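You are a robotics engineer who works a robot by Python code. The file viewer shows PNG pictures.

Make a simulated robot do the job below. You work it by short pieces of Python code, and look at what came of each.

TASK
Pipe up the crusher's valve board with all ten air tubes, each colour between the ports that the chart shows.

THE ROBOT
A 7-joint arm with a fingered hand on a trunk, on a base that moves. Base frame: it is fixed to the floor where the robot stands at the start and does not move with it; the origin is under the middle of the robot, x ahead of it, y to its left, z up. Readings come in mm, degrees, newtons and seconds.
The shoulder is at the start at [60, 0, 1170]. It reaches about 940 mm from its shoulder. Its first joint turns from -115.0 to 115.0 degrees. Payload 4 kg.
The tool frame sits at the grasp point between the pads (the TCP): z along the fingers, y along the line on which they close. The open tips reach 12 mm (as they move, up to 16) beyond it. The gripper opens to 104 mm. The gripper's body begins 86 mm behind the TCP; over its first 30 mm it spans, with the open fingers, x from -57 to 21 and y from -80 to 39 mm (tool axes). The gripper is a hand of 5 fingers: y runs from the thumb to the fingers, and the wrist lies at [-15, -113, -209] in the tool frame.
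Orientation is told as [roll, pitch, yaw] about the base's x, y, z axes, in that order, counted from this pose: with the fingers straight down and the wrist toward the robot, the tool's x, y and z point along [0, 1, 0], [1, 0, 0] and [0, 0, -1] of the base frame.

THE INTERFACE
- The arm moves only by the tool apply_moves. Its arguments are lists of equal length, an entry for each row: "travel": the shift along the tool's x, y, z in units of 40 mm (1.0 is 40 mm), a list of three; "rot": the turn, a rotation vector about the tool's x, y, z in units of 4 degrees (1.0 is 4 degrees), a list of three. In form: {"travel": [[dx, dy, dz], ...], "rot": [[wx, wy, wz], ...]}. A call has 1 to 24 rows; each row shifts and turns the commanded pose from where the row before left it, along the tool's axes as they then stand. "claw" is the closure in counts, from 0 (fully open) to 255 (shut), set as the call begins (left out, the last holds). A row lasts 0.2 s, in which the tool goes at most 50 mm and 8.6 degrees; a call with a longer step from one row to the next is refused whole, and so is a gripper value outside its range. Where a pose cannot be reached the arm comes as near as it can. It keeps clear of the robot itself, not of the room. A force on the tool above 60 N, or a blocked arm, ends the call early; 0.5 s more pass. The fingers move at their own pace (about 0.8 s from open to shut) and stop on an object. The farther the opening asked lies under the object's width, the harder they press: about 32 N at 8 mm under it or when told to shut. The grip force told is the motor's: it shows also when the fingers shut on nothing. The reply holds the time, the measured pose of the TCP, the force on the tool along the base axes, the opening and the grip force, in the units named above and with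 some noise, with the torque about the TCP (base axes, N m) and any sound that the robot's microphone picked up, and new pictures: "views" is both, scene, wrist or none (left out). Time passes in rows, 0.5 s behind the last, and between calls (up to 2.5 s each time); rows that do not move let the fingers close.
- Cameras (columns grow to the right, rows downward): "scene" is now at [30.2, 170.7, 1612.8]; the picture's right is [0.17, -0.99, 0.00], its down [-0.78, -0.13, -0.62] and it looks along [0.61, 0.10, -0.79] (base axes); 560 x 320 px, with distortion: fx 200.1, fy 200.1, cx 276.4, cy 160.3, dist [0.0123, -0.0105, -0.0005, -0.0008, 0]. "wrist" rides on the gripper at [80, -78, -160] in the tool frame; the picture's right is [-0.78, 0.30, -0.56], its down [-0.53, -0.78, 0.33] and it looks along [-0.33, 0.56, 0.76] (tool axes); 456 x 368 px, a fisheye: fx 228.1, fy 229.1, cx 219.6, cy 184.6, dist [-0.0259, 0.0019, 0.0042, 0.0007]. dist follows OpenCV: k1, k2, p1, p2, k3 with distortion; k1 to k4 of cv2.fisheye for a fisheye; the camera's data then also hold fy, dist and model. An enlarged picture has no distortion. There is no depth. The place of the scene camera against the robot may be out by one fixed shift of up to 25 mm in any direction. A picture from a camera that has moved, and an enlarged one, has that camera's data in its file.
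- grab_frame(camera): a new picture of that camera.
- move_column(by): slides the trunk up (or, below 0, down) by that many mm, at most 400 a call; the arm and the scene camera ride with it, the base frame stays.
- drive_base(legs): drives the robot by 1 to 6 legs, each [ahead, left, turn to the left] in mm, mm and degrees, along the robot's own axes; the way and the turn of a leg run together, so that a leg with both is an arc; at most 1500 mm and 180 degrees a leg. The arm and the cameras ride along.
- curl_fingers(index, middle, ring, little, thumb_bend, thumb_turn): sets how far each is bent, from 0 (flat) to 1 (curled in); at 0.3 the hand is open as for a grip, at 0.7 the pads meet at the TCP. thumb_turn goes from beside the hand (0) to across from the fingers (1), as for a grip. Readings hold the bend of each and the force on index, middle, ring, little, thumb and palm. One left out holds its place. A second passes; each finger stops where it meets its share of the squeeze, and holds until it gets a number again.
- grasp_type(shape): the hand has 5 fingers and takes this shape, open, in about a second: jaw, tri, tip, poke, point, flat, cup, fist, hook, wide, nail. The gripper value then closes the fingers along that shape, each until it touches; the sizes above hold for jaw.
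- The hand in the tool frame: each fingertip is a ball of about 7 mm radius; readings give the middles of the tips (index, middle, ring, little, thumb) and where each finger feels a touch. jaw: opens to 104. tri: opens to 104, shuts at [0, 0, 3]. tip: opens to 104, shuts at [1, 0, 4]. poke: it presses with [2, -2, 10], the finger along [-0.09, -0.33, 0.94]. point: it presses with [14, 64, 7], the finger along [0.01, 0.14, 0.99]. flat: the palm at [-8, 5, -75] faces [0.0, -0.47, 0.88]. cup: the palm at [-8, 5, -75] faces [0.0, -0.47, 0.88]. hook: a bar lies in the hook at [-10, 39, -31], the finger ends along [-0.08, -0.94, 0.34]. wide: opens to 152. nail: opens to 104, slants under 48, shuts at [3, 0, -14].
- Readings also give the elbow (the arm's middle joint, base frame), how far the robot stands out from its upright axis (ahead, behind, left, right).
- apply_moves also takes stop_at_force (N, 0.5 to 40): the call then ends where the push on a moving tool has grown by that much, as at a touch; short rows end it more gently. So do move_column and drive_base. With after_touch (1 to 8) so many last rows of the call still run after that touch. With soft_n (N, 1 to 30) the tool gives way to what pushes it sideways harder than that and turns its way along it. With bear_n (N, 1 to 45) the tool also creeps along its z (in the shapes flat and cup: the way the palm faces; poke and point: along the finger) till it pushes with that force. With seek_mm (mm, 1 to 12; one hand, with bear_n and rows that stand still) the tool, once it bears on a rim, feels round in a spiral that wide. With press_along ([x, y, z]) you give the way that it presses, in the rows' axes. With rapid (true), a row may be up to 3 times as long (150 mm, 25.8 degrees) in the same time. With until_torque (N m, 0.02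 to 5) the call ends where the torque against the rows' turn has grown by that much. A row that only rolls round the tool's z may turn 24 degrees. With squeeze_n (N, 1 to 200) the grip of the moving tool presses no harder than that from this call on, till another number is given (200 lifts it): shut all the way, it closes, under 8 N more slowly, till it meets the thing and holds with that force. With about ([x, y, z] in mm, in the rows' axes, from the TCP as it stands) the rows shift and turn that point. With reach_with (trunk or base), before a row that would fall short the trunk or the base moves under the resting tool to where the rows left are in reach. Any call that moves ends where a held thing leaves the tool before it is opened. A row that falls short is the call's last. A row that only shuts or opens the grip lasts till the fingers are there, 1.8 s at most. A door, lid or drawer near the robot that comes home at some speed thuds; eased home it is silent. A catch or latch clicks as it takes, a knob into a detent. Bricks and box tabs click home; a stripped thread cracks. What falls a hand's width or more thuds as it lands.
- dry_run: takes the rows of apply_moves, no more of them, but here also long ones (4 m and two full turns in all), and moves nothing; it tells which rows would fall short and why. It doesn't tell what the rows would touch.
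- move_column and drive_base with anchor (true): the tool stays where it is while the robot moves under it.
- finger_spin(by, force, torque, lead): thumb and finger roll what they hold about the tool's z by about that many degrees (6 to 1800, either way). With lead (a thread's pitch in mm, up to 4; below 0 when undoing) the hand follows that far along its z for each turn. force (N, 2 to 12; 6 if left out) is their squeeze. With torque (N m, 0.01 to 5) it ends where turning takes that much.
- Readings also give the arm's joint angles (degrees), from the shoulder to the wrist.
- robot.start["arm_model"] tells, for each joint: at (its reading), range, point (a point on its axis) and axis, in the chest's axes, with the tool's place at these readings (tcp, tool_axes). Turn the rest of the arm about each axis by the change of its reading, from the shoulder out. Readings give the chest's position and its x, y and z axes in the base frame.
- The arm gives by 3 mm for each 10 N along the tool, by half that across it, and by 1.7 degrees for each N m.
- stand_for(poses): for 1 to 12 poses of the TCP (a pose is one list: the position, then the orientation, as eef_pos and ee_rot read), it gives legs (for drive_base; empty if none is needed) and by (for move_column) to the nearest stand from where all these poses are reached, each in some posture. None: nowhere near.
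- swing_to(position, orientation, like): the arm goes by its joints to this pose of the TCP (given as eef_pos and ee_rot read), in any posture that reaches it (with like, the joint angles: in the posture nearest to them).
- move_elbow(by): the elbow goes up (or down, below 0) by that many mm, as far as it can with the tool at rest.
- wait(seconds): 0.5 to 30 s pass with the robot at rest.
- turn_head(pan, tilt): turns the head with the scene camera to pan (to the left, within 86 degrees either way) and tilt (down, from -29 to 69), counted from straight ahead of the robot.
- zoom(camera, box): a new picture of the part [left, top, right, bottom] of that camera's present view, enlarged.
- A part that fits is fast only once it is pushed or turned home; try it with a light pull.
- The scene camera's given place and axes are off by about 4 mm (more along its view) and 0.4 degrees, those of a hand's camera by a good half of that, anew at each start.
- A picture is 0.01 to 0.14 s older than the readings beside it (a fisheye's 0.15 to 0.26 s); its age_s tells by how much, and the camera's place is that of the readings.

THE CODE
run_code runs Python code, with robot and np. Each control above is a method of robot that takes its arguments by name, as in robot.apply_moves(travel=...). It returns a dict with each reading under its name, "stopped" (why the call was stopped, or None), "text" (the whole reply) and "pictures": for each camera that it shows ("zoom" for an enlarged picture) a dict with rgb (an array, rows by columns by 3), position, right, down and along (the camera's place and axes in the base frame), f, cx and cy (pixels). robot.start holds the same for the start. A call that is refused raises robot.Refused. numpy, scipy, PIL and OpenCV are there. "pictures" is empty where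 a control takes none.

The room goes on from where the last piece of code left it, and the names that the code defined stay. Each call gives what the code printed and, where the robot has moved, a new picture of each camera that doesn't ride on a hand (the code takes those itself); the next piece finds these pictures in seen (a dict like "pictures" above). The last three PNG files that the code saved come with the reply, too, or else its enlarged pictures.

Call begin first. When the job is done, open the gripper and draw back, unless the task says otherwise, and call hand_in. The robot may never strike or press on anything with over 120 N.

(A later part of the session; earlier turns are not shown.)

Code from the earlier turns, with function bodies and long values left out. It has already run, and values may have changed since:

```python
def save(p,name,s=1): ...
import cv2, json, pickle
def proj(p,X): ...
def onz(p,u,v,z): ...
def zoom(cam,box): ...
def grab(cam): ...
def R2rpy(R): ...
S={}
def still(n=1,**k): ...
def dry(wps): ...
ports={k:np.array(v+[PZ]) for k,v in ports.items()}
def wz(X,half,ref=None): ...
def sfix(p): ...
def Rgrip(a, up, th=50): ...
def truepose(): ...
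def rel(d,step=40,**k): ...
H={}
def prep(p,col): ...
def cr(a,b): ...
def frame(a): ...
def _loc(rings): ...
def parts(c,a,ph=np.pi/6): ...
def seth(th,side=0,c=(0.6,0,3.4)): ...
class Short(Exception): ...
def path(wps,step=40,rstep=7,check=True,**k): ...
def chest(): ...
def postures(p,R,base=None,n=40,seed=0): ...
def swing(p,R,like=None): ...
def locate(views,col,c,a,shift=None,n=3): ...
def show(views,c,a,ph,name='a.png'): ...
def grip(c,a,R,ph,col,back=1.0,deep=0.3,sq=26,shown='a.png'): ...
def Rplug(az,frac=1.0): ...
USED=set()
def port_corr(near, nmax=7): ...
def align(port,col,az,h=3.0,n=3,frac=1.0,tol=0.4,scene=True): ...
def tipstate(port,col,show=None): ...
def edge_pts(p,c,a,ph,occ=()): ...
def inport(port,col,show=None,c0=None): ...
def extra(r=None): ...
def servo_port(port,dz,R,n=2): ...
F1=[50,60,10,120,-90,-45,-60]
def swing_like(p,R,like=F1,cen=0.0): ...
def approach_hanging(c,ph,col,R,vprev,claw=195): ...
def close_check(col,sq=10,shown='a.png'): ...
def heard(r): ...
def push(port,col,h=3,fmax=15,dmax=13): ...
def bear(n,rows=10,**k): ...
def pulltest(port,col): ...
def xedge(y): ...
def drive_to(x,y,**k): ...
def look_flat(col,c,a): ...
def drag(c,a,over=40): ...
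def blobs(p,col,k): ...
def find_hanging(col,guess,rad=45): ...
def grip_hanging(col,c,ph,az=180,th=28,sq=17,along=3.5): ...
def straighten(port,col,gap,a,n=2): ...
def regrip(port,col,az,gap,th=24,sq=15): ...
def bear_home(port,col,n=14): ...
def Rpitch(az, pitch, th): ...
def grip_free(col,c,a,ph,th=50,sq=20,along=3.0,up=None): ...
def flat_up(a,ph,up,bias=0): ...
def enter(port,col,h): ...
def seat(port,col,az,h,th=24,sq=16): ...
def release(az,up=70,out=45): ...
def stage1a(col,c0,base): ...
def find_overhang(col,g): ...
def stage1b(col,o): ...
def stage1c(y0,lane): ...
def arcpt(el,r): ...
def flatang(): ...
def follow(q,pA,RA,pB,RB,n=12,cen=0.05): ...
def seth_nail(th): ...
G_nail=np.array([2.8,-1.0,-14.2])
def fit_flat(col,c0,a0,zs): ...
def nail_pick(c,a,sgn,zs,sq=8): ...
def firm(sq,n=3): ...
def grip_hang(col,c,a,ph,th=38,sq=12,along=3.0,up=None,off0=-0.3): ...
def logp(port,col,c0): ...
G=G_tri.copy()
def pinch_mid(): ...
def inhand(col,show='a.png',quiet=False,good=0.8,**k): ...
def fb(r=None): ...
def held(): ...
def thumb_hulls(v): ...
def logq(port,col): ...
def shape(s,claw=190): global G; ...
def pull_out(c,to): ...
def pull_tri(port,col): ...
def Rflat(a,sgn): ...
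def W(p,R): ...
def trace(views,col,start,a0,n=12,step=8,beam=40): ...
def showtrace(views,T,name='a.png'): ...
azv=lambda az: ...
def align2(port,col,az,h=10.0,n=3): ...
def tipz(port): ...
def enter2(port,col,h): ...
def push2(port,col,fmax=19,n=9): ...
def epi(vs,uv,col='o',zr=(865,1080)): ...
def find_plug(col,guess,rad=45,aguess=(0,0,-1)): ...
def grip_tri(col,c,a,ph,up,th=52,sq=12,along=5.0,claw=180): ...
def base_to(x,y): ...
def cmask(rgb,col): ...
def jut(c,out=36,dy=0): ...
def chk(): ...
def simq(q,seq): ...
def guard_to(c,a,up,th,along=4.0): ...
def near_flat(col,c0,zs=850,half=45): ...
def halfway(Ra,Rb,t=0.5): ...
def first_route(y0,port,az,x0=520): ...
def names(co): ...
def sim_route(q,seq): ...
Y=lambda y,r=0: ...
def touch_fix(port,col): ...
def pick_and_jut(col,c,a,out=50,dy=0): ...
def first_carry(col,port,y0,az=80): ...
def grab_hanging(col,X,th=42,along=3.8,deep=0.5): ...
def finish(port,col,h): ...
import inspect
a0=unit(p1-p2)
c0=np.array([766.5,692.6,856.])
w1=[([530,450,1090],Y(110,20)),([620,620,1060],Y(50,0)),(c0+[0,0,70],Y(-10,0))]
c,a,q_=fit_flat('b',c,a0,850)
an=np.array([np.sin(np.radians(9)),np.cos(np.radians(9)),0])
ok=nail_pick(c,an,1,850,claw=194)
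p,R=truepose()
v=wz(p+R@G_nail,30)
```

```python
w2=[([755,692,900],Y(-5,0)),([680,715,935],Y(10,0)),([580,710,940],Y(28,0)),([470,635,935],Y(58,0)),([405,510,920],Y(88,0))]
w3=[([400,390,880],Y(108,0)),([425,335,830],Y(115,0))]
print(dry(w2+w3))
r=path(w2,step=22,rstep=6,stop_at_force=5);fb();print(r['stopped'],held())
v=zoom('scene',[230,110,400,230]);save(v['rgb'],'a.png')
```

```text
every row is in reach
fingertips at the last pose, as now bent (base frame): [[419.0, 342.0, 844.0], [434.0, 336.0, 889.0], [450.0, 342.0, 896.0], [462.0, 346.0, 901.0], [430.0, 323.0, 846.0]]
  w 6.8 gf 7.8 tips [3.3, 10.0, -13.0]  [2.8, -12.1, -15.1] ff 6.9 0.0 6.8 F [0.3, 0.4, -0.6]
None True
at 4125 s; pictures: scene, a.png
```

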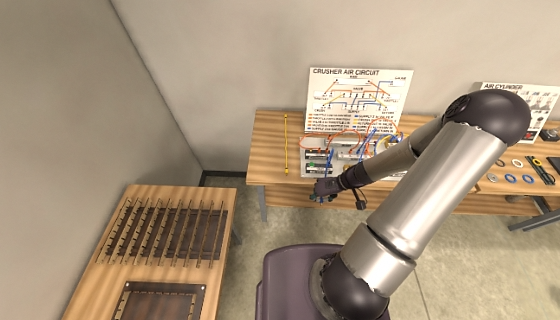

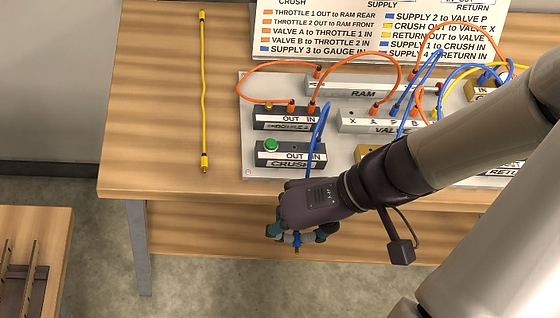

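```python
w3=[([390,400,870],Y(105,0)),([395,335,800],Y(115,0))]
r=path(w3,step=18,rstep=6);fb();print(r['stopped'],held())
still(4,claw=170);fb()
rel([-25,0,25],step=15);rel([-5,0,110],step=25);still(5);fb()
v=zoom('scene',[260,120,430,240]);save(v['rgb'],'a.png')
save(grab('wrist')['rgb'],'b.png')
```

```text
w 6.8 gf 8.2 tips [2.8, 9.8, -14.4]  [2.8, -12.1, -15.1] ff 6.9 0.0 6.8 F [-0.7, 0.2, -0.5]
None True
  w 35.1 gf 0.0 tips [2.1, 24.3, -14.2]  [2.4, -25.8, -15.2] ff 0.0 0.0 0.0 F [-0.13, -0.22, -0.2]
  w 35.1 gf 0.0 tips [2.1, 24.3, -14.2]  [2.4, -25.8, -15.2] ff 0.1 0.1 0.0 F [0.08, -0.1, -0.21]
at 4134 s; pictures: scene, a.png, b.png
```

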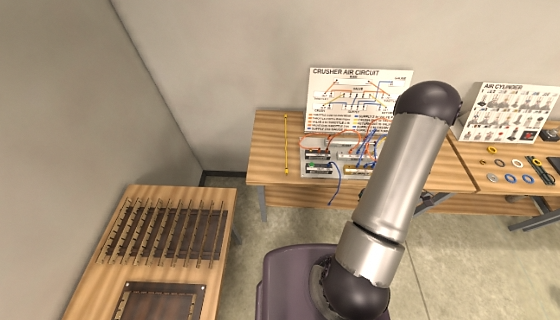

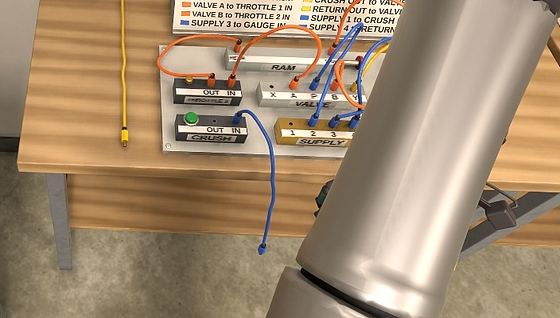

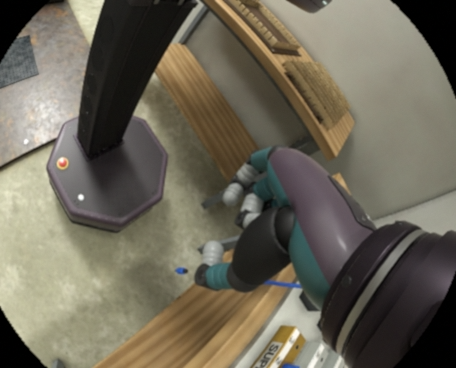

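```python
c0=np.array([586,638,856.]);a0=np.array([-1,0,0.])
r=path([([400,400,1030],Y(100,0)),([540,620,990],Y(90,0)),(c0+[0,0,70],Y(90,0))],step=35,claw=197);still(3);fb()
c=near_flat('y',c0);print(c)
path([(c+[0,0,45],Y(90,0))],step=15);still(2)
c,a,q_=fit_flat('y',c,a0,850);print(S['r']['joint angles'],R2rpy(S['R']))
s_=sfix(zoom('scene',[270,105,310,140]));save(s_['rgb'],'a.png')
for b in blobs(s_,'y',15): print(onz(s_,*b[0],856))
```

```text
w 24.0 gf 0.1 tips [2.8, 18.9, -14.5]  [2.2, -18.2, -14.9] ff 0.0 0.0 0.0 F [-0.14, -0.02, -0.15]
[585.89 639.45 856.  ]
flat plug [584.87 639.64 856.  ] [-1.    0.01 -0.  ] [0.9434197545051575]
[-4.2, 62.7, -10.1, 84.9, -117.6, -54.5, 41.4] [ 0.  -0.2 89.9]
[972.7  632.47 856.  ]
at 4143 s; pictures: scene, c.png, a.png
```

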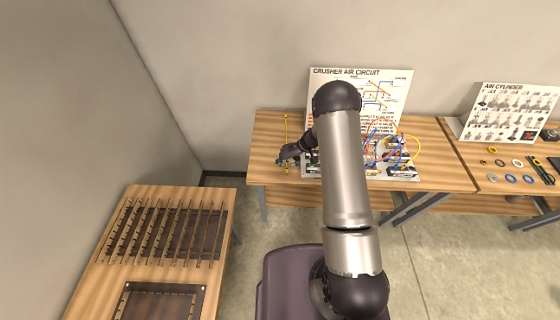

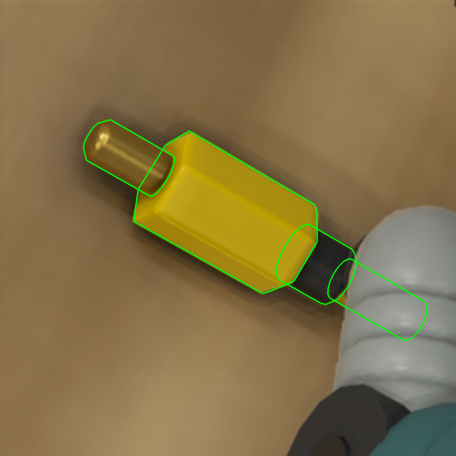

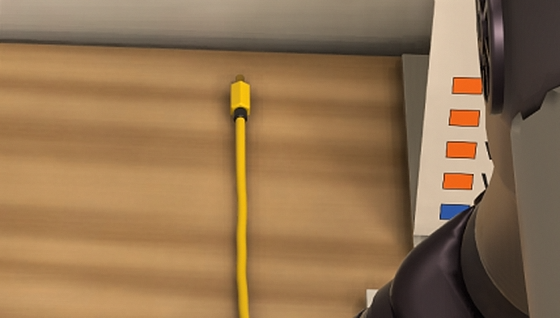

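```python
c,a,ph=pick_and_jut('y',c,a,out=50,dy=70)
print(c,a,ph,xedge(c[1])-c[0])
v=zoom('scene',[230,90,370,200]);save(v['rgb'],'b.png')
```

```text
flat plug [584.97 639.31 856.  ] [-1.    0.01 -0.  ] [0.9566682577133179]
[1.13 2.28 7.07] [0.11, 0.45, 0.37]
  w 24.0 gf 0.0 tips [1.5, 18.7, -14.0]  [1.7, -20.7, -15.5] ff 4.1 0.0 1.5 F [-0.08, 0.2, 1.51]
[0.72 2.24 0.83]
  w 9.9 gf 5.0 tips [3.0, 10.6, -14.6]  [3.1, -15.0, -15.0] ff 6.3 0.0 4.8 F [0.04, 0.51, 2.89]
  w 9.2 gf 4.6 tips [3.0, 10.6, -14.6]  [3.1, -15.0, -15.0] ff 4.2 0.1 3.7 F [-0.5, 0.1, 0.3]
  w 7.9 gf 7.4 tips [2.3, 9.9, -14.1]  [1.4, -13.4, -14.9] ff 7.1 0.1 6.4 F [0.16, -0.01, -0.17]
True [589.  638.9 857. ]
plug about [585.71 638.93 871.13]
  w 7.8 gf 7.7 tips [2.3, 9.9, -14.1]  [2.3, -12.5, -16.0] ff 7.1 0.0 6.4 F [0.2, -1.7, 0.5]
  w 7.8 gf 7.8 tips [2.3, 9.9, -14.1]  [2.3, -12.5, -16.0] ff 7.1 0.0 6.6 F [0.07, 0.0, -0.24]
[476.49 709.31 848.  ]
plug c [478.27 716.51 842.19] a [-0.94  0.16 -0.31] q [0.81 0.93] shift [ 0.   -0.    0.12  0.95]
[478.27 716.51 842.19] [-0.94  0.16 -0.31] 0.55504261577486 48.514987849055956
at 4168 s; pictures: scene, a.png, c.png, b.png
```

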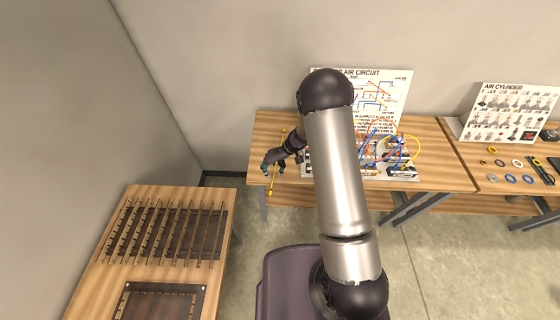

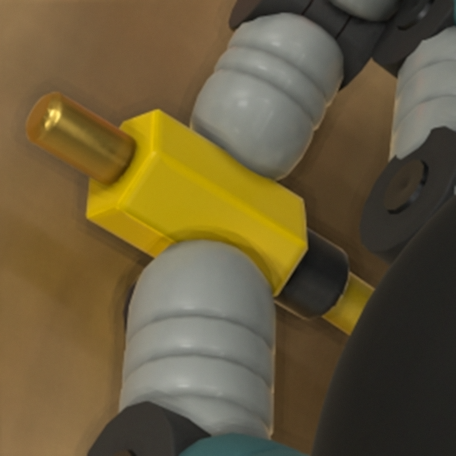

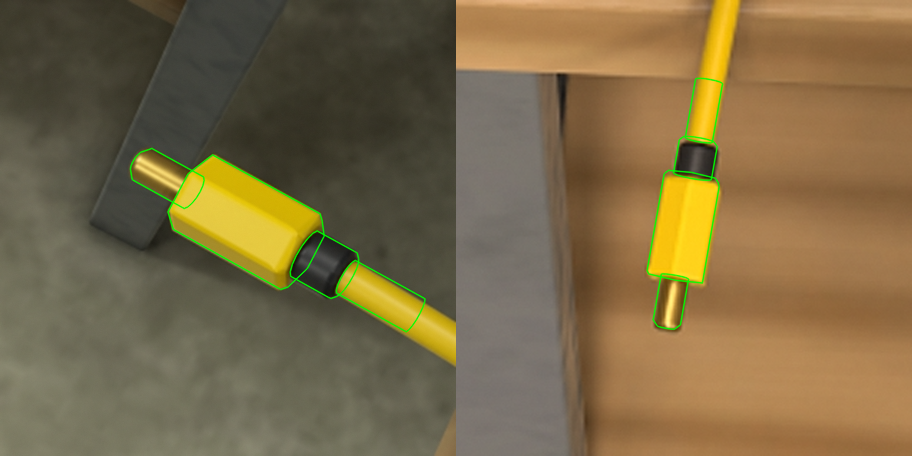

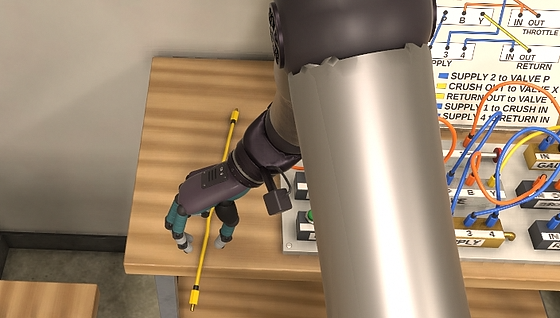

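```python
def Rdir(az,p,th=42):
    az,p=np.radians([az,p]);return Rgrip([np.cos(az)*np.cos(p),np.sin(az)*np.cos(p),-np.sin(p)],[np.cos(az)*np.sin(p),np.sin(az)*np.sin(p),np.cos(p)],th)
wT=[(np.array([498,700,900.]),Rdir(172,26)),(np.array([530,600,945.]),Rdir(187,45)),(np.array([566,510,958.]),Rdir(197,68)),(np.array([593.5,480.5,932.5]),Rdir(200,90))]
t=dry([(c,Rgrip(a,[0,0,1],43))]+wT);print(t)
if t.startswith('every'):
    o=grip_tri('y',c,a,ph,up=[0,0,1],th=43,along=3.4,deep=1.0)
    fb();print(o, H['th'],H['side'],H['along'],H['q'])
```

```text
every row is in reach
fingertips at the last pose, as now bent (base frame): [[582.0, 500.0, 924.0], [594.0, 504.0, 936.0], [578.0, 468.0, 991.0], [582.0, 468.0, 1003.0], [602.0, 460.0, 931.0]]
rpy [28.69  0.   80.07]
  open: along 2.0 off -2.9 y -1.8 q 0.86 moved [ 0.83 -1.15 -1.53] F [0.34, -0.06, 0.11]
  open: along 3.5 off -1.8 y -0.5 q 0.86 moved [ 1.05 -1.7  -1.4 ] F [0.06, -0.26, -0.47]
  open: along 2.5 off -1.0 y 1.4 q 0.85 moved [ 0.46 -1.47 -1.38] F [-0.17, 0.14, -0.31]
  w 5.8 gf 8.4 tips [8.7, 5.6, 2.6] [-8.0, 8.7, 3.1] [1.3, -12.0, 3.1] ff 2.4 4.6 6.7 F [-0.05, 0.12, 0.22]
inhand c [ 0.94 -2.07  6.63] theta 43.2 side -1.3 along 2.9 off 2.3 world a [-0.94  0.14 -0.31] q 0.87
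  w 5.8 gf 8.4 tips [8.7, 5.6, 2.6] [-8.0, 8.7, 3.1] [1.3, -12.0, 3.1] ff 2.4 4.6 6.7 F [-0.05, 0.12, 0.22]
True 43.167647584701726 -1.2970338232365655 2.893439592894609 0.874171257019043
at 4180 s; pictures: scene, b.png, c.png
```

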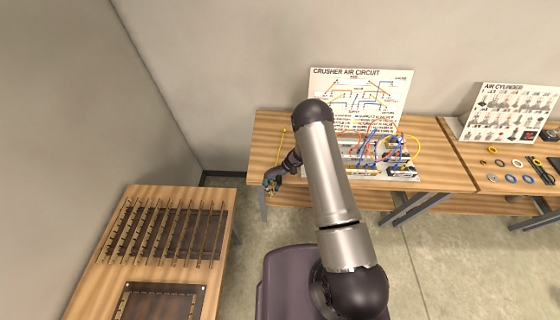

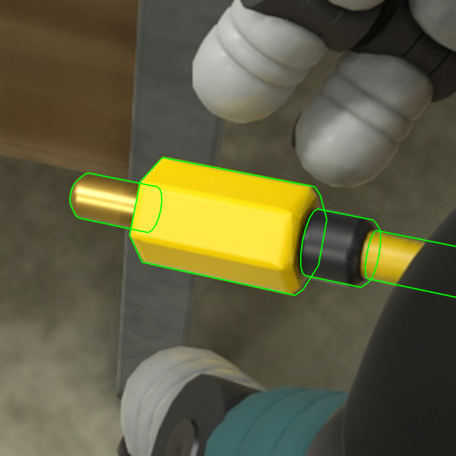

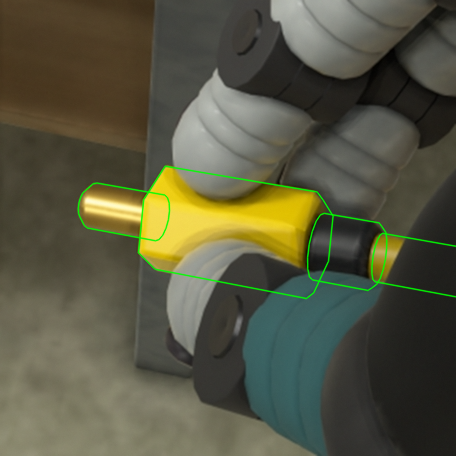

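```python
still(3);fb();inhand('y','a.png');print(G)
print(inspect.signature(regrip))
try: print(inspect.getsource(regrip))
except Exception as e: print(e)
```

```text
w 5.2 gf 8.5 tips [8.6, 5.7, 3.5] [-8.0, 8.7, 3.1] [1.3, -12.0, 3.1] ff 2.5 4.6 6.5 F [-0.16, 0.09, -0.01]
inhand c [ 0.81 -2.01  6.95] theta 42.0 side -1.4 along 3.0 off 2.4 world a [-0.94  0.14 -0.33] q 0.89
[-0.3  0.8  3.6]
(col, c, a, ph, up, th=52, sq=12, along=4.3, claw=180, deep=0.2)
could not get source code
at 4181 s; pictures: scene, a.png
```

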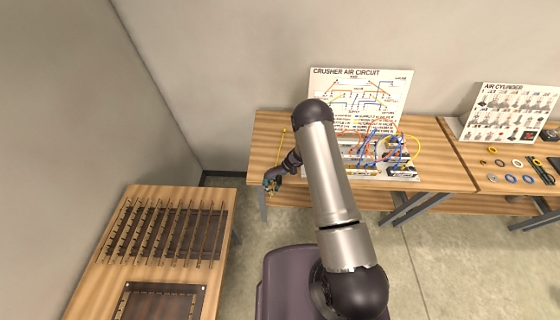

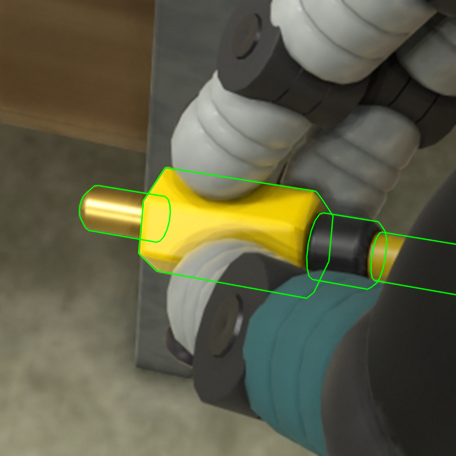

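```python
still(4,claw=180);fb()
c,a,ph=find_plug('y',np.array([478,716,842.]),25,(-1,0,-0.3))
o=grip_tri('y',c,a,ph,up=[0,0,1],th=43,along=3.6,deep=2.2)
fb();print(o, H['th'],H['side'],H['along'],H['q'])
```

```text
w 31.7 gf 0.1 tips [9.0, 23.0, 4.0] [-8.1, 22.6, 3.6] [1.0, -24.2, 2.6] ff 0.0 0.1 0.1 F [0.09, -0.13, 0.04]
plug c [477.5  711.97 841.85] a [-0.95  0.15 -0.29] q [0.83 0.89] shift [ 0.    0.   -0.66  0.9 ]
rpy [30.24  0.   81.2 ]
  open: along 1.0 off -3.3 y 0.5 q 0.88 moved [ 1.22  0.88 -1.88] F [-0.06, -0.01, 0.18]
  open: along 2.9 off -2.5 y 1.1 q 0.82 moved [ 0.88  1.23 -2.81] F [-0.02, 0.18, -0.55]
  w 6.0 gf 8.2 tips [9.0, 6.6, 2.6] [-8.9, 9.3, 4.4] [0.8, -12.8, 2.8] ff 2.1 5.0 6.9 F [0.08, 0.07, 0.12]
inhand c [ 2.02 -1.82  6.97] theta 41.6 side -0.9 along 4.0 off 1.2 world a [-0.94  0.13 -0.3 ] q 0.88
  w 6.0 gf 8.2 tips [9.0, 6.6, 2.6] [-8.9, 9.3, 4.4] [0.8, -12.8, 2.8] ff 2.1 5.0 6.9 F [0.08, 0.07, 0.12]
True 41.56710932346582 -0.8827325367558435 4.022652126093689 0.8810017704963684
at 4194 s; pictures: scene, b.png, c.png
```

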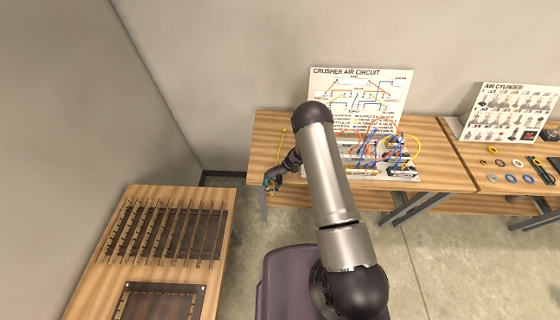

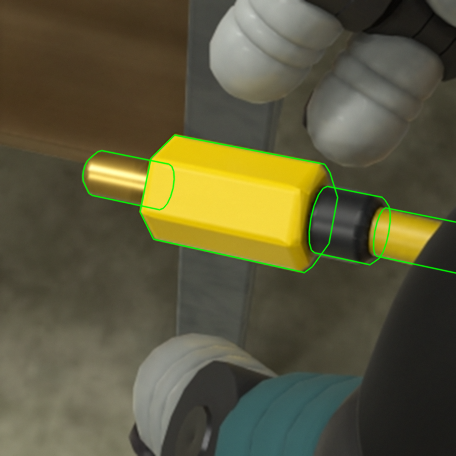

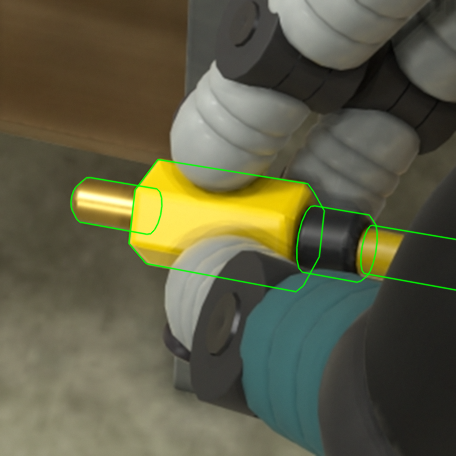

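```python
still(4,claw=255,squeeze_n=13);fb();inhand('y','a.png');print(S['r']['text'][:900])
```

```text
w 5.5 gf 9.4 tips [9.0, 6.2, 1.7] [-8.2, 8.1, 4.6] [0.9, -11.5, 3.3] ff 2.0 6.8 8.3 F [0.05, -0.09, 0.0]
inhand c [ 1.83 -1.75  7.38] theta 40.3 side 0.2 along 4.0 off 1.7 world a [-0.93  0.15 -0.32] q 0.87
clock: 4194.4
eef_pos: [482.4, 710.2, 846.4]
ee_rot: [30.7, -0.3, 81.3]
contact_force: [-0.1, 0.7, -0.1]
mean force: [0.05, -0.09, 0.0]
wrist_torque: [0.01, 0.0, 0.0]
gripper_width: 5.5
gripper_force: 9.4
shape: tri
bend: [0.7, 0.69, 1.0, 1.0, 0.66, 1.0]
finger forces: [2.0, 6.8, 0.0, 0.0, 8.3, 0.0]
fingertips: [[9.0, 6.2, 1.7], [-8.2, 8.1, 4.6], [-25.0, -4.9, -65.8], [-36.6, -5.2, -70.8], [0.9, -11.5, 3.3]]
touch: [[5.5, 2.4, 4.9], [-6.4, 3.6, 2.8], -, -, [-1.3, -7.6, 3.5]]
joint angles: [-10.3, 74.8, -9.2, 80.9, -118.7, -64.8, 67.2]
elbow: [431.5, 609.2, 1333.0]
joints allow a turn about the tool's z of: [100.0, -270.0]
trunk travel left (down, up): [-823.0, 167.0]
robot x, y, heading: [38.4, 547.0, -0.0]
stands out: [608.0, 276.0, 276.0, 276.0]
chest position: [40.5, 548.8, 1242.3]
chest axes: [[1.0, -0.0009, -0.002], [0.0009, 1.0, -0.001], [0.002, 0.001, 1.0]]
head pan, tilt: [0.1, 5
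at 4194 s; pictures: scene, a.png
```

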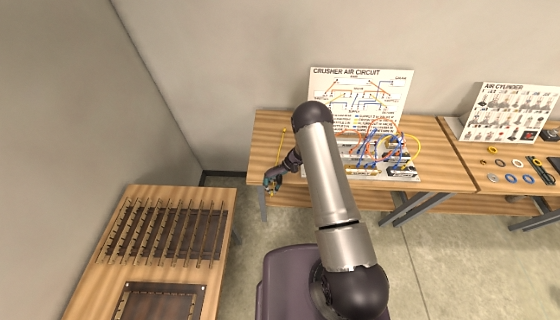

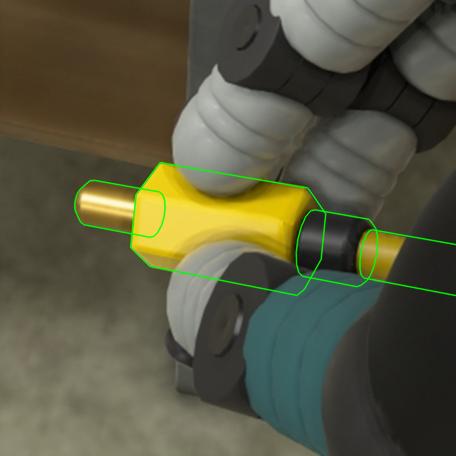

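```python
still(4,claw=180);fb()
c,a,ph=find_plug('y',np.array([478,712,842.]),25,(-1,0,-0.3));print(ph)
o=grip_tri('y',c,a,ph,up=[0,0.42,0.9],th=43,along=3.6,deep=1.2)
fb();print(o, H['th'],H['side'],H['along'],H['q'],H['ph'])
print([l for l in S['r']['text'].split('\n') if l.startswith(('touch','bend'))])
```

```text
w 31.4 gf 0.1 tips [9.1, 21.9, 4.0] [-8.0, 22.5, 4.5] [1.1, -24.6, 3.2] ff 0.1 0.1 0.0 F [-0.13, -0.03, -0.15]
plug c [477.1  710.36 841.01] a [-0.94  0.14 -0.3 ] q [0.86 0.9 ] shift [ 0.    0.   -0.65  0.85]
0.5584774320460814
rpy [27.71 24.09 73.38]
  open: along 6.4 off 4.5 y -0.4 q 0.93 moved [ 0.05 -1.12  0.03] F [-6.74, 7.82, 35.38]
  open: along 6.7 off 4.9 y 0.8 q 0.93 moved [ 1.19  0.52 -0.42] F [-9.05, 14.56, 54.44]
STOPPED: stopped in row 2: the force on the tool passed its limit at 61 N (the readings are from after the stop); the commanded pose is now the measured one
Traceback (most recent call last):
  File "code423", line 3, in <module>
    o=grip_tri('y',c,a,ph,up=[0,0.42,0.9],th=43,along=3.6,deep=1.2)
KeyError: 'mean force'
at 4206 s; hardest force stop 61 N; pictures: scene, c.png, b.png
```

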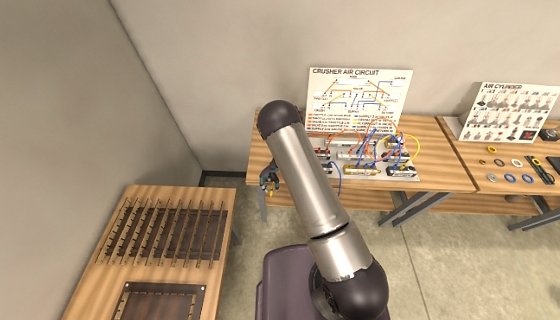

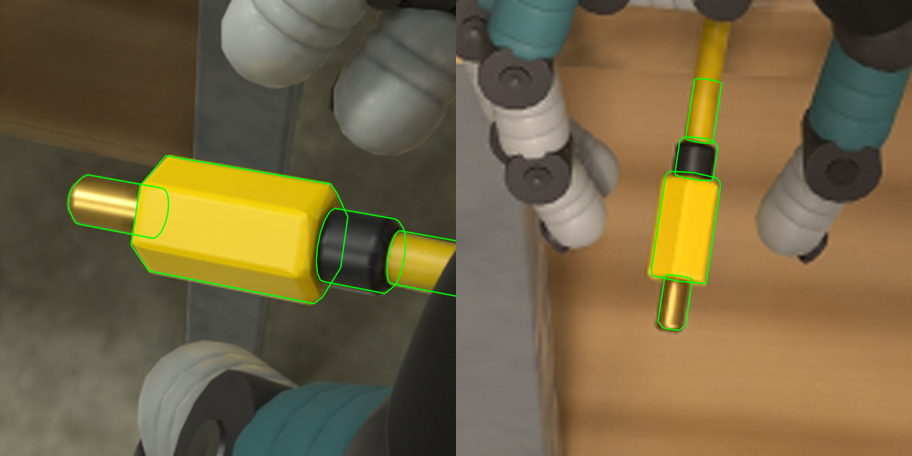

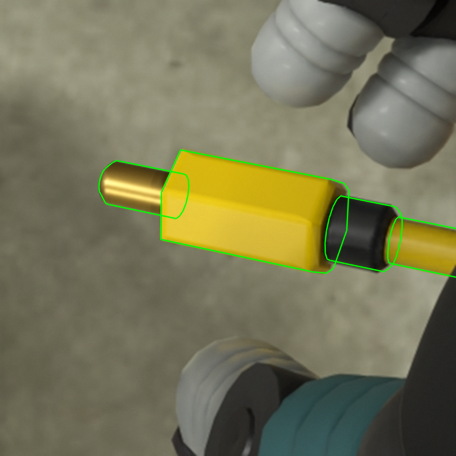

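```python
print(S['r']['text'])
r=rel([0,0,25],step=8,claw=180);still(3);fb()
print(S['p'])
v=zoom('scene',[240,150,310,210]);save(v['rgb'],'a.png')
```

```text
clock: 4205.6
eef_pos: [487.7, 709.1, 851.6]
ee_rot: [25.3, 22.4, 72.9]
contact_force: [-4.6, -1.7, 10.1]
wrist_torque: [0.19, -0.49, 0.02]
gripper_width: 31.4
gripper_force: 0.1
shape: tri
bend: [0.58, 0.58, 0.93, 0.96, 0.58, 1.0]
finger forces: [0.0, 0.3, 10.1, 0.0, 0.1, 0.1]
fingertips: [[9.1, 21.9, 4.0], [-8.0, 22.5, 4.5], [-24.9, -3.4, -51.9], [-36.3, -7.6, -62.0], [1.8, -24.0, 2.6]]
touch: [-, -, [-35.2, 31.5, -28.4], -, -]
joint angles: [-25.3, 69.8, -19.0, 84.9, -121.8, -53.1, 89.6]
elbow: [396.2, 685.4, 1363.9]
joints allow a turn about the tool's z of: [70.0, -90.0]
trunk travel left (down, up): [-824.0, 166.0]
robot x, y, heading: [38.6, 546.5, -0.1]
stands out: [597.0, 276.0, 276.0, 276.0]
chest position: [41.5, 548.0, 1242.0]
chest axes: [[1.0, -0.0028, -0.0013], [0.0028, 1.0, -0.0006], [0.0013, 0.0006, 1.0]]
head pan, tilt: [0.1, 54.9]
stops so far: 1, the hardest at 61 N
stopped in row 2: the force on the tool passed its limit at 61 N (the readings are from after the stop); the commanded pose is now the measured one
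  w 31.4 gf 0.2 tips [9.1, 21.9, 4.0] [-8.0, 22.5, 4.5] [-0.1, -24.8, 3.7] ff 0.1 0.0 0.0 F [0.24, -0.33, 0.3]
[487.2 711.2 874.6]
at 4208 s; pictures: scene, a.png
```

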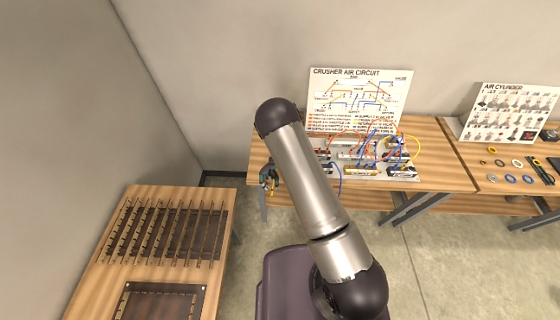

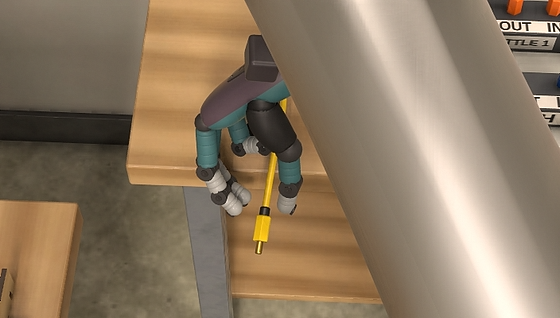

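```python
path([(np.array([487,711,880.]),Rgrip(a,[0,0,1],46))],step=10,rstep=5);shape('tri',180);still(3);fb()
print([l for l in S['r']['text'].split('\n') if l.startswith(('touch','bend'))])
c,a,ph=find_plug('y',np.array([478,710,842.]),25,(-1,0,-0.3));print(ph)
o=grip_tri('y',c,a,ph,up=[0,0,1],th=47,along=4.0,deep=1.5)
fb();print(o, H['th'],H['side'],H['along'],H['q'],H['ph'])
print([l for l in S['r']['text'].split('\n') if l.startswith(('touch','bend'))])
```

```text
w 31.6 gf 0.0 tips [8.9, 20.7, 4.5] [-8.6, 22.5, 4.2] [1.0, -22.2, 2.7] ff 0.0 0.0 0.1 F [-0.04, 0.22, 0.31]
['bend: [0.58, 0.58, 0.95, 0.96, 0.58, 1.0]']
plug c [476.86 711.74 841.17] a [-0.93  0.14 -0.34] q [0.66 0.94] shift [ 0.   -0.    0.79  0.6 ]
0.5530942005061223
rpy [23.38  0.   81.22]
  open: along 2.7 off -2.4 y -2.0 q 0.88 moved [-0.77 -0.74 -2.58] F [-0.05, 0.45, 0.06]
  open: along 5.5 off -1.7 y 0.0 q 0.87 moved [ 0.38 -1.88 -1.63] F [-0.14, -0.13, -0.37]
  open: along 3.9 off -1.4 y 0.7 q 0.90 moved [ 0.17 -1.49 -1.75] F [-0.44, 0.38, -0.33]
  w 5.4 gf 10.3 tips [8.2, 4.7, 3.2] [-9.5, 8.0, 4.5] [1.6, -12.6, 3.6] ff 2.3 7.5 8.6 F [0.11, 0.03, 0.04]
inhand c [ 1.32 -2.28  9.39] theta 43.6 side -3.1 along 5.0 off 3.0 world a [-0.91  0.08 -0.4 ] q 0.85
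  w 5.4 gf 10.3 tips [8.2, 4.7, 3.2] [-9.5, 8.0, 4.5] [1.6, -12.6, 3.6] ff 2.3 7.5 8.6 F [0.11, 0.03, 0.04]
True 43.57129437166304 -3.1458113751251875 5.013156105015257 0.8533654808998108 -0.4021661368013398
['bend: [0.71, 0.68, 1.0, 1.0, 0.66, 1.0]', 'touch: [[4.5, 0.5, 4.7], [-7.5, 4.0, 3.7], -, -, [-1.6, -6.4, 4.2]]']
at 4224 s; pictures: scene, b.png, c.png
```

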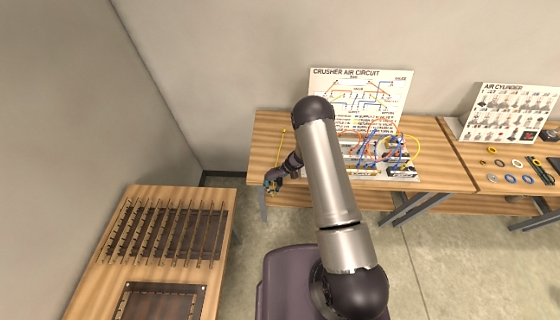

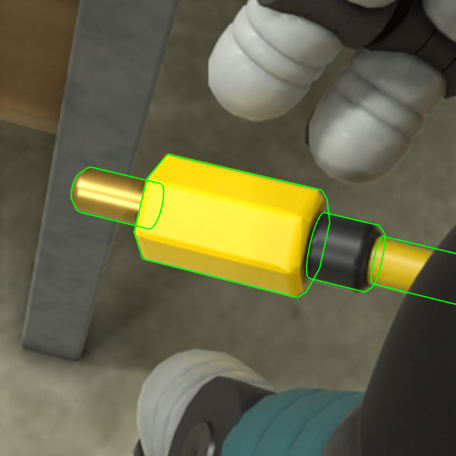

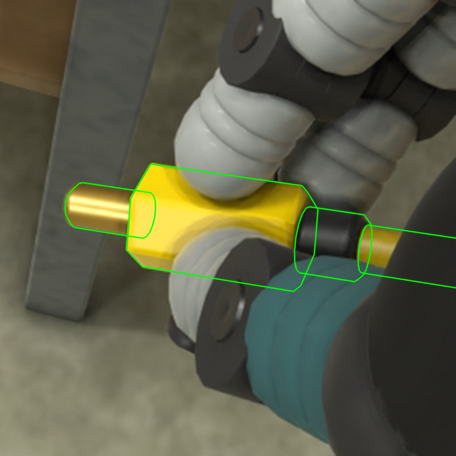

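```python
wT=[(np.array([500,700,900.]),Rdir(172,28,43)),(np.array([532,600,947.]),Rdir(187,45,43)),(np.array([566,510,960.]),Rdir(197,68,43)),(np.array([593.5,480.5,935]),Rdir(200,90,43))]
r=path(wT[:1],step=15,rstep=5);fb();inhand('y','a.png')
if held() and H['q']>0.7:
    r=path(wT[1:2],step=20,rstep=6);fb();inhand('y','b.png')
v=zoom('scene',[230,90,370,200]);save(v['rgb'],'c.png')
```

```text
w 6.0 gf 12.2 tips [8.2, 4.7, 3.2] [-8.4, 7.8, 3.8] [1.1, -11.6, 2.0] ff 2.5 8.6 9.8 F [0.6, 0.4, -0.1]
inhand c [ 1.84 -2.97  7.57] theta 46.4 side -2.7 along 4.5 off 2.4 world a [-0.91  0.08 -0.41] q 0.86
  w 4.6 gf 12.2 tips [8.2, 4.7, 3.2] [-10.0, 9.1, 3.6] [0.3, -12.0, 2.5] ff 2.2 8.7 9.4 F [0.4, -0.2, -0.4]
inhand c [ 1.22 -2.54  9.02] theta 46.1 side -3.8 along 5.6 off 3.2 world a [-0.73 -0.15 -0.67] q 0.90
at 4228 s; pictures: scene, a.png, b.png, c.png
```

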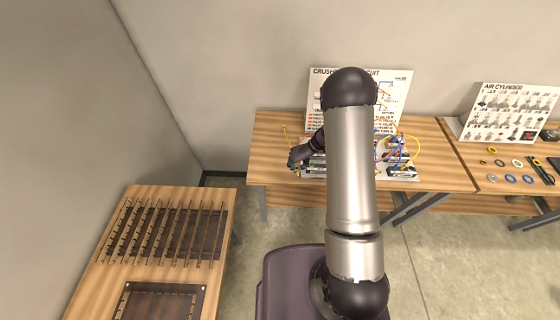

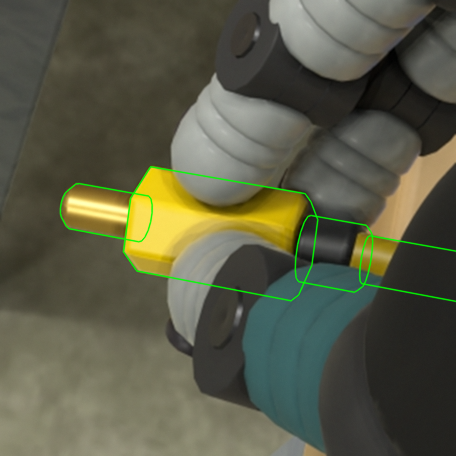

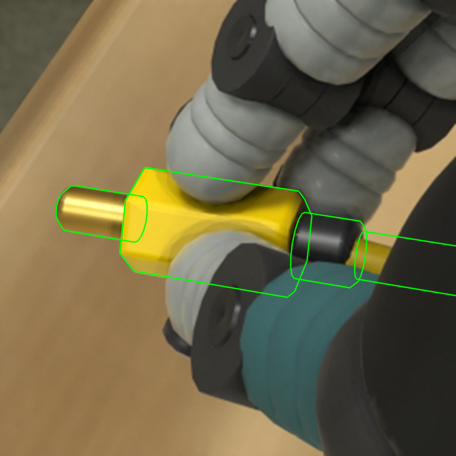

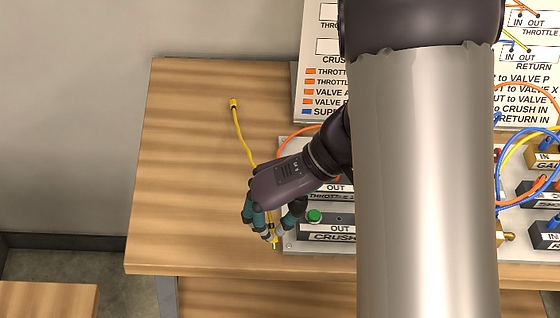

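```python
wT=[(np.array([566,510,962.]),Rdir(197,68,46)),(np.array([592.5,480.5,935]),Rdir(200,90,46))]
r=path(wT,step=20,rstep=6)
fb();print(held(),r['stopped'])
h=align2('Cout','y',200,n=2)
v=zoom('scene',[230,90,370,200]);save(v['rgb'],'b.png')
```

```text
w 1.6 gf 12.0 tips [9.6, 5.1, 3.7] [-7.7, 8.9, 4.6] [-0.3, -10.6, 2.3] ff 4.4 8.3 11.8 F [0.0, 0.5, -0.4]
True None
tip-port [-2.39 -4.19 11.94] tilt 10.6 th 55.2 side -5.5 along 6.2 q 0.73 1 F None
tip-port [-1.25  0.7  10.33] tilt 0.6 th 54.7 side -5.4 along 6.2 q 0.83 0 F [-0.02, -0.02, 0.48]
tip-port [ 0.65 -0.48  9.61] tilt 0.2 th 54.6 side -5.3 along 6.2 q 0.81 0 F [-0.14, 0.02, 0.9]
final tip-port [-0.11  0.39  3.75] 0
at 4241 s; pictures: scene, a.png, b.png
```

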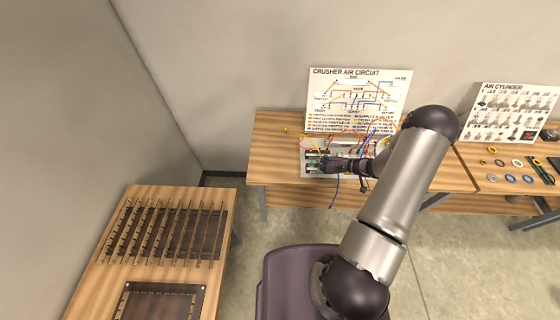

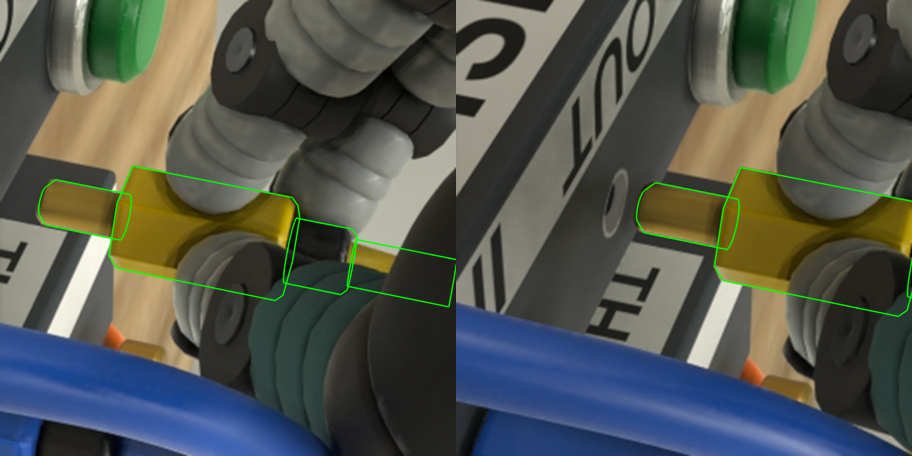

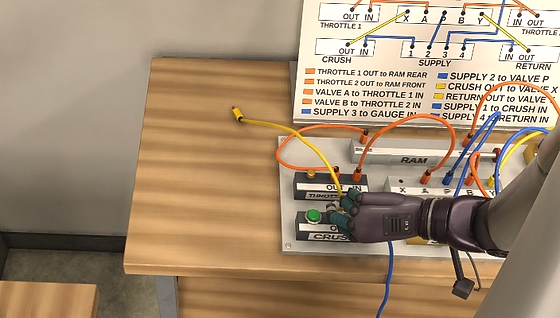

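```python
P=ports['Cout'];v=wz(P+[0,0,3],12);im=v['rgb'].copy()
t=np.linspace(0,2*np.pi,40);ring=P+3.3*np.c_[np.cos(t),np.sin(t),0*t]
uv=proj(v,ring);cv2.polylines(im,[(uv*16).astype(np.int32)],True,(255,0,0),1,cv2.LINE_AA,4)
tip=v['p']+v['R']@H['tl'];print('tip',tip-P,proj(v,P[None]),proj(v,tip[None]))
ring2=np.r_[tip[:2],892]+3.3*np.c_[np.cos(t),np.sin(t),0*t]
cv2.polylines(im,[(proj(v,ring2)*16).astype(np.int32)],True,(0,255,0),1,cv2.LINE_AA,4)
save(np.hstack([v['rgb'],im]),'a.png')
print(v['position'],v['right'],v['down'],v['along'],v['f'])
```

```text
tip [-0.16  0.39  3.74] [205.66 220.57] [237.06 223.5 ]
[449.65 343.39 947.44] [-0.08  0.2   0.98] [ 0.82 -0.54  0.17] [ 0.57  0.82 -0.12] 1701.1
at 4241 s; pictures: a.png
```

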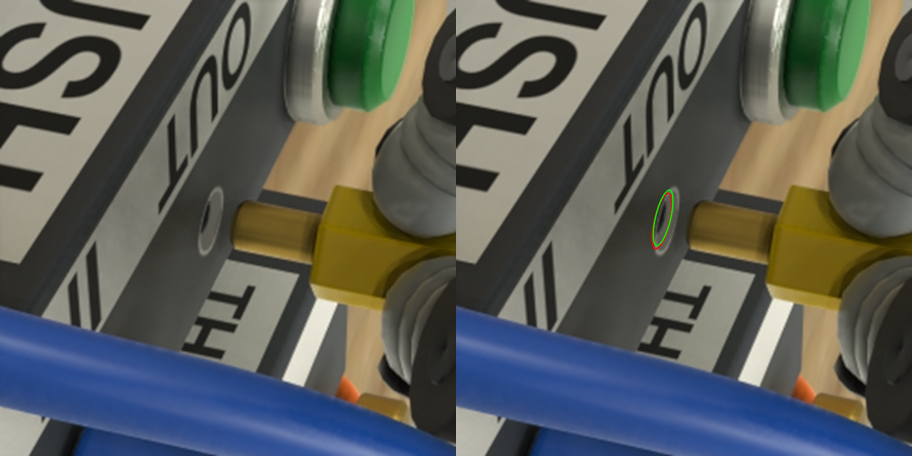

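```python
gap,a=enter2('Cout','y',3.3);print(gap,a,held())
```

```text
depth 2.3 [-1.66 -1.21  2.88]
  depth 2.7 [-0.91 -0.52  3.5 ]
  depth 2.6 [-1.12 -0.2   4.44]
  depth 3.4 [-0.56 -0.24  5.86]
  gap 7.7 a [-0.05 -0.11 -0.99] q 0.82 F [-1.53, -0.93, 6.34] G-axis [-4.77  0.35  7.2 ] ['stops so far: 1, the hardest at 61 N']
  w 1.7 gf 11.7 tips [9.1, 4.0, 2.1] [-7.7, 8.9, 4.6] [-1.9, -11.5, 2.2] ff 4.2 10.0 13.2 F [-1.53, -0.93, 6.34]
7.732079596159224 [-0.05 -0.11 -0.99] True
at 4246 s; pictures: scene, b.png
```

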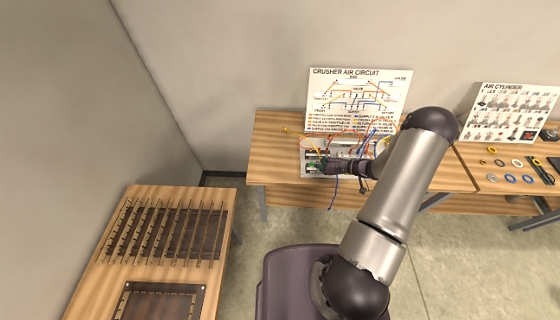

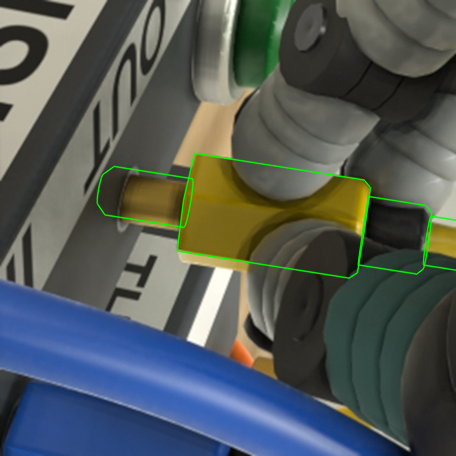

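```python
rel([-0.5,-1.2,-0.3],step=2);still(1);fb()
sn,gap=push2('Cout','y',n=11);print(sn,gap)
```

```text
w 1.7 gf 11.7 tips [9.1, 4.0, 2.1] [-7.7, 8.9, 4.6] [-1.9, -11.5, 2.2] ff 4.1 10.0 12.6 F [-1.49, -0.45, 5.46]
  push [-1.43  0.39  8.62] []
  push [-1.23  0.89 10.42] []
  push [-1.13  0.19 12.22] []
  push [-1.53  1.59 15.02] []
  push [-1.13  0.69 19.52] []
  gap 3.9 a [ 0.02 -0.11 -0.99] q 0.96 F [-2.32, -0.1, 18.97] G-axis [-6.33 -0.75  5.32] ['stops so far: 1, the hardest at 61 N']
  w 2.2 gf 12.0 tips [7.4, 3.4, 3.5] [-8.8, 10.4, 5.2] [-2.7, -11.4, 2.5] ff 3.8 17.7 14.0 F [-2.32, -0.1, 18.97]
False 3.9137778973289414
at 4251 s; pictures: scene, c.png
```

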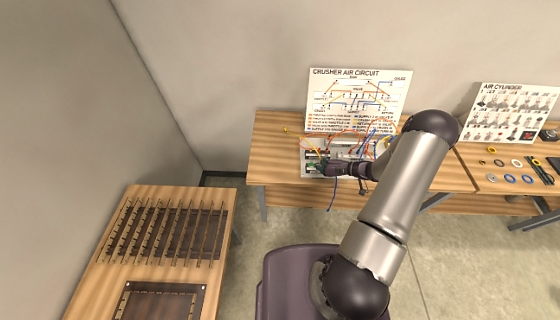

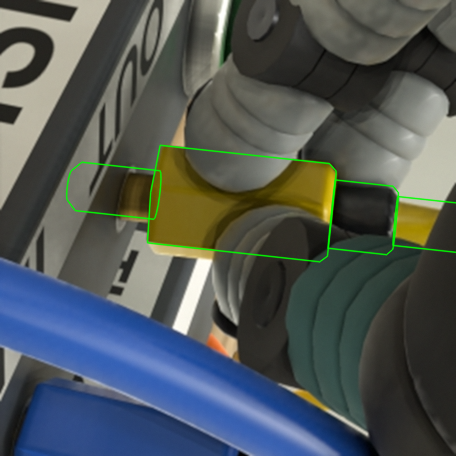

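```python
for d in ([0.8,-1.0,0],[0.6,-1.0,-0.5],[0.3,-0.6,-1.0]):
    r=rel(d,step=2);r2=still(1);print(r['contact_force'],r2['mean force'],heard(r),heard(r2))
    if heard(r) or heard(r2) or not held():break
gap,a=inport('Cout','y','c.png',c0=13);fb()
```

```text
[-4.1, 0.6, 17.6] [-4.11, 0.95, 17.44] [] []
[-4.7, 0.9, 16.4] [-3.02, 0.83, 12.82] [] ['heard: snap']
  gap 0.4 a [ 0.01 -0.05 -1.  ] q 0.93 F [-3.02, 0.83, 12.82] G-axis [-5.63 -0.83  5.7 ] ['heard: snap', 'stops so far: 1, the hardest at 61 N']
  w 2.3 gf 12.1 tips [7.4, 3.4, 3.5] [-8.8, 10.4, 5.2] [-1.9, -9.5, 1.7] ff 5.5 13.8 11.4 F [-3.02, 0.83, 12.82]
at 4253 s; pictures: scene, c.png
```

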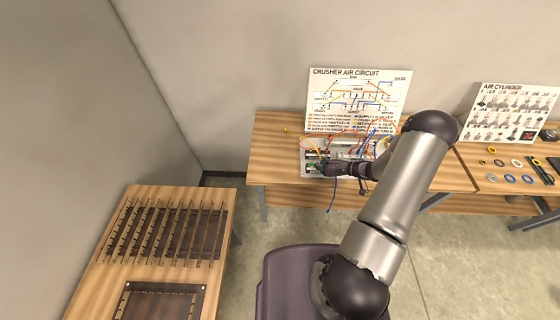

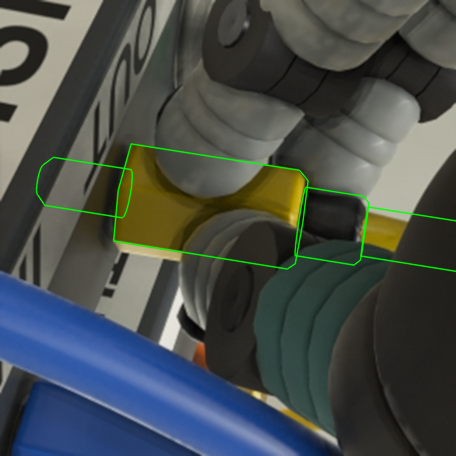

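```python
g=pull_tri('Cout','y');print('pull',S['r']['mean force'],g);fb()
if g<2.0:
    rel([0,0,-1.0]);still(4,claw=198);USED.add('Cout');fb()
    d=azv(200)
    rel(d*22+np.array([0,0,10]),step=6);fb()
    r=still(2,claw=190)
    rel(d*30+np.array([0,0,35]),step=10);fb()
    rel(d*20+np.array([0,0,60]),step=20);fb()
    v=zoom('scene',[260,110,360,185]);save(v['rgb'],'b.png')
    v=wz(ports['Cout']+[0,-10,15],45);save(v['rgb'],'a.png')
```

```text
gap 1.1 a [-0.03  0.02 -1.  ] q 0.82 F [-1.85, -0.95, -6.21] G-axis [-5.08 -0.1   8.08] ['stops so far: 1, the hardest at 61 N']
pull [-1.85, -0.95, -6.21] 1.078024304095834
  w 1.6 gf 11.5 tips [8.5, 2.4, 4.0] [-8.2, 9.3, 5.6] [0.5, -11.2, 3.3] ff 5.3 6.6 9.2 F [-1.85, -0.95, -6.21]
  w 23.6 gf 0.0 tips [8.7, 17.5, 4.6] [-9.0, 19.0, 3.8] [-0.1, -19.9, 2.7] ff 0.0 0.0 3.2 F [-1.53, 1.65, 0.13]
  w 22.7 gf 0.1 tips [8.7, 17.5, 4.6] [-9.0, 19.0, 3.8] [1.0, -19.7, 2.6] ff 0.0 0.0 0.0 F [1.0, 0.4, 0.2]
  w 24.5 gf 0.0 tips [8.3, 20.4, 4.2] [-9.3, 20.7, 3.6] [0.2, -21.7, 3.3] ff 0.0 0.1 0.0 F [-0.4, 0.5, 0.6]
  w 24.9 gf 0.0 tips [8.3, 20.4, 4.2] [-9.3, 20.7, 3.6] [0.2, -21.7, 3.3] ff 0.1 0.0 0.0 F [0.5, -1.6, 0.3]
at 4268 s; pictures: scene, c.png, b.png, a.png
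```

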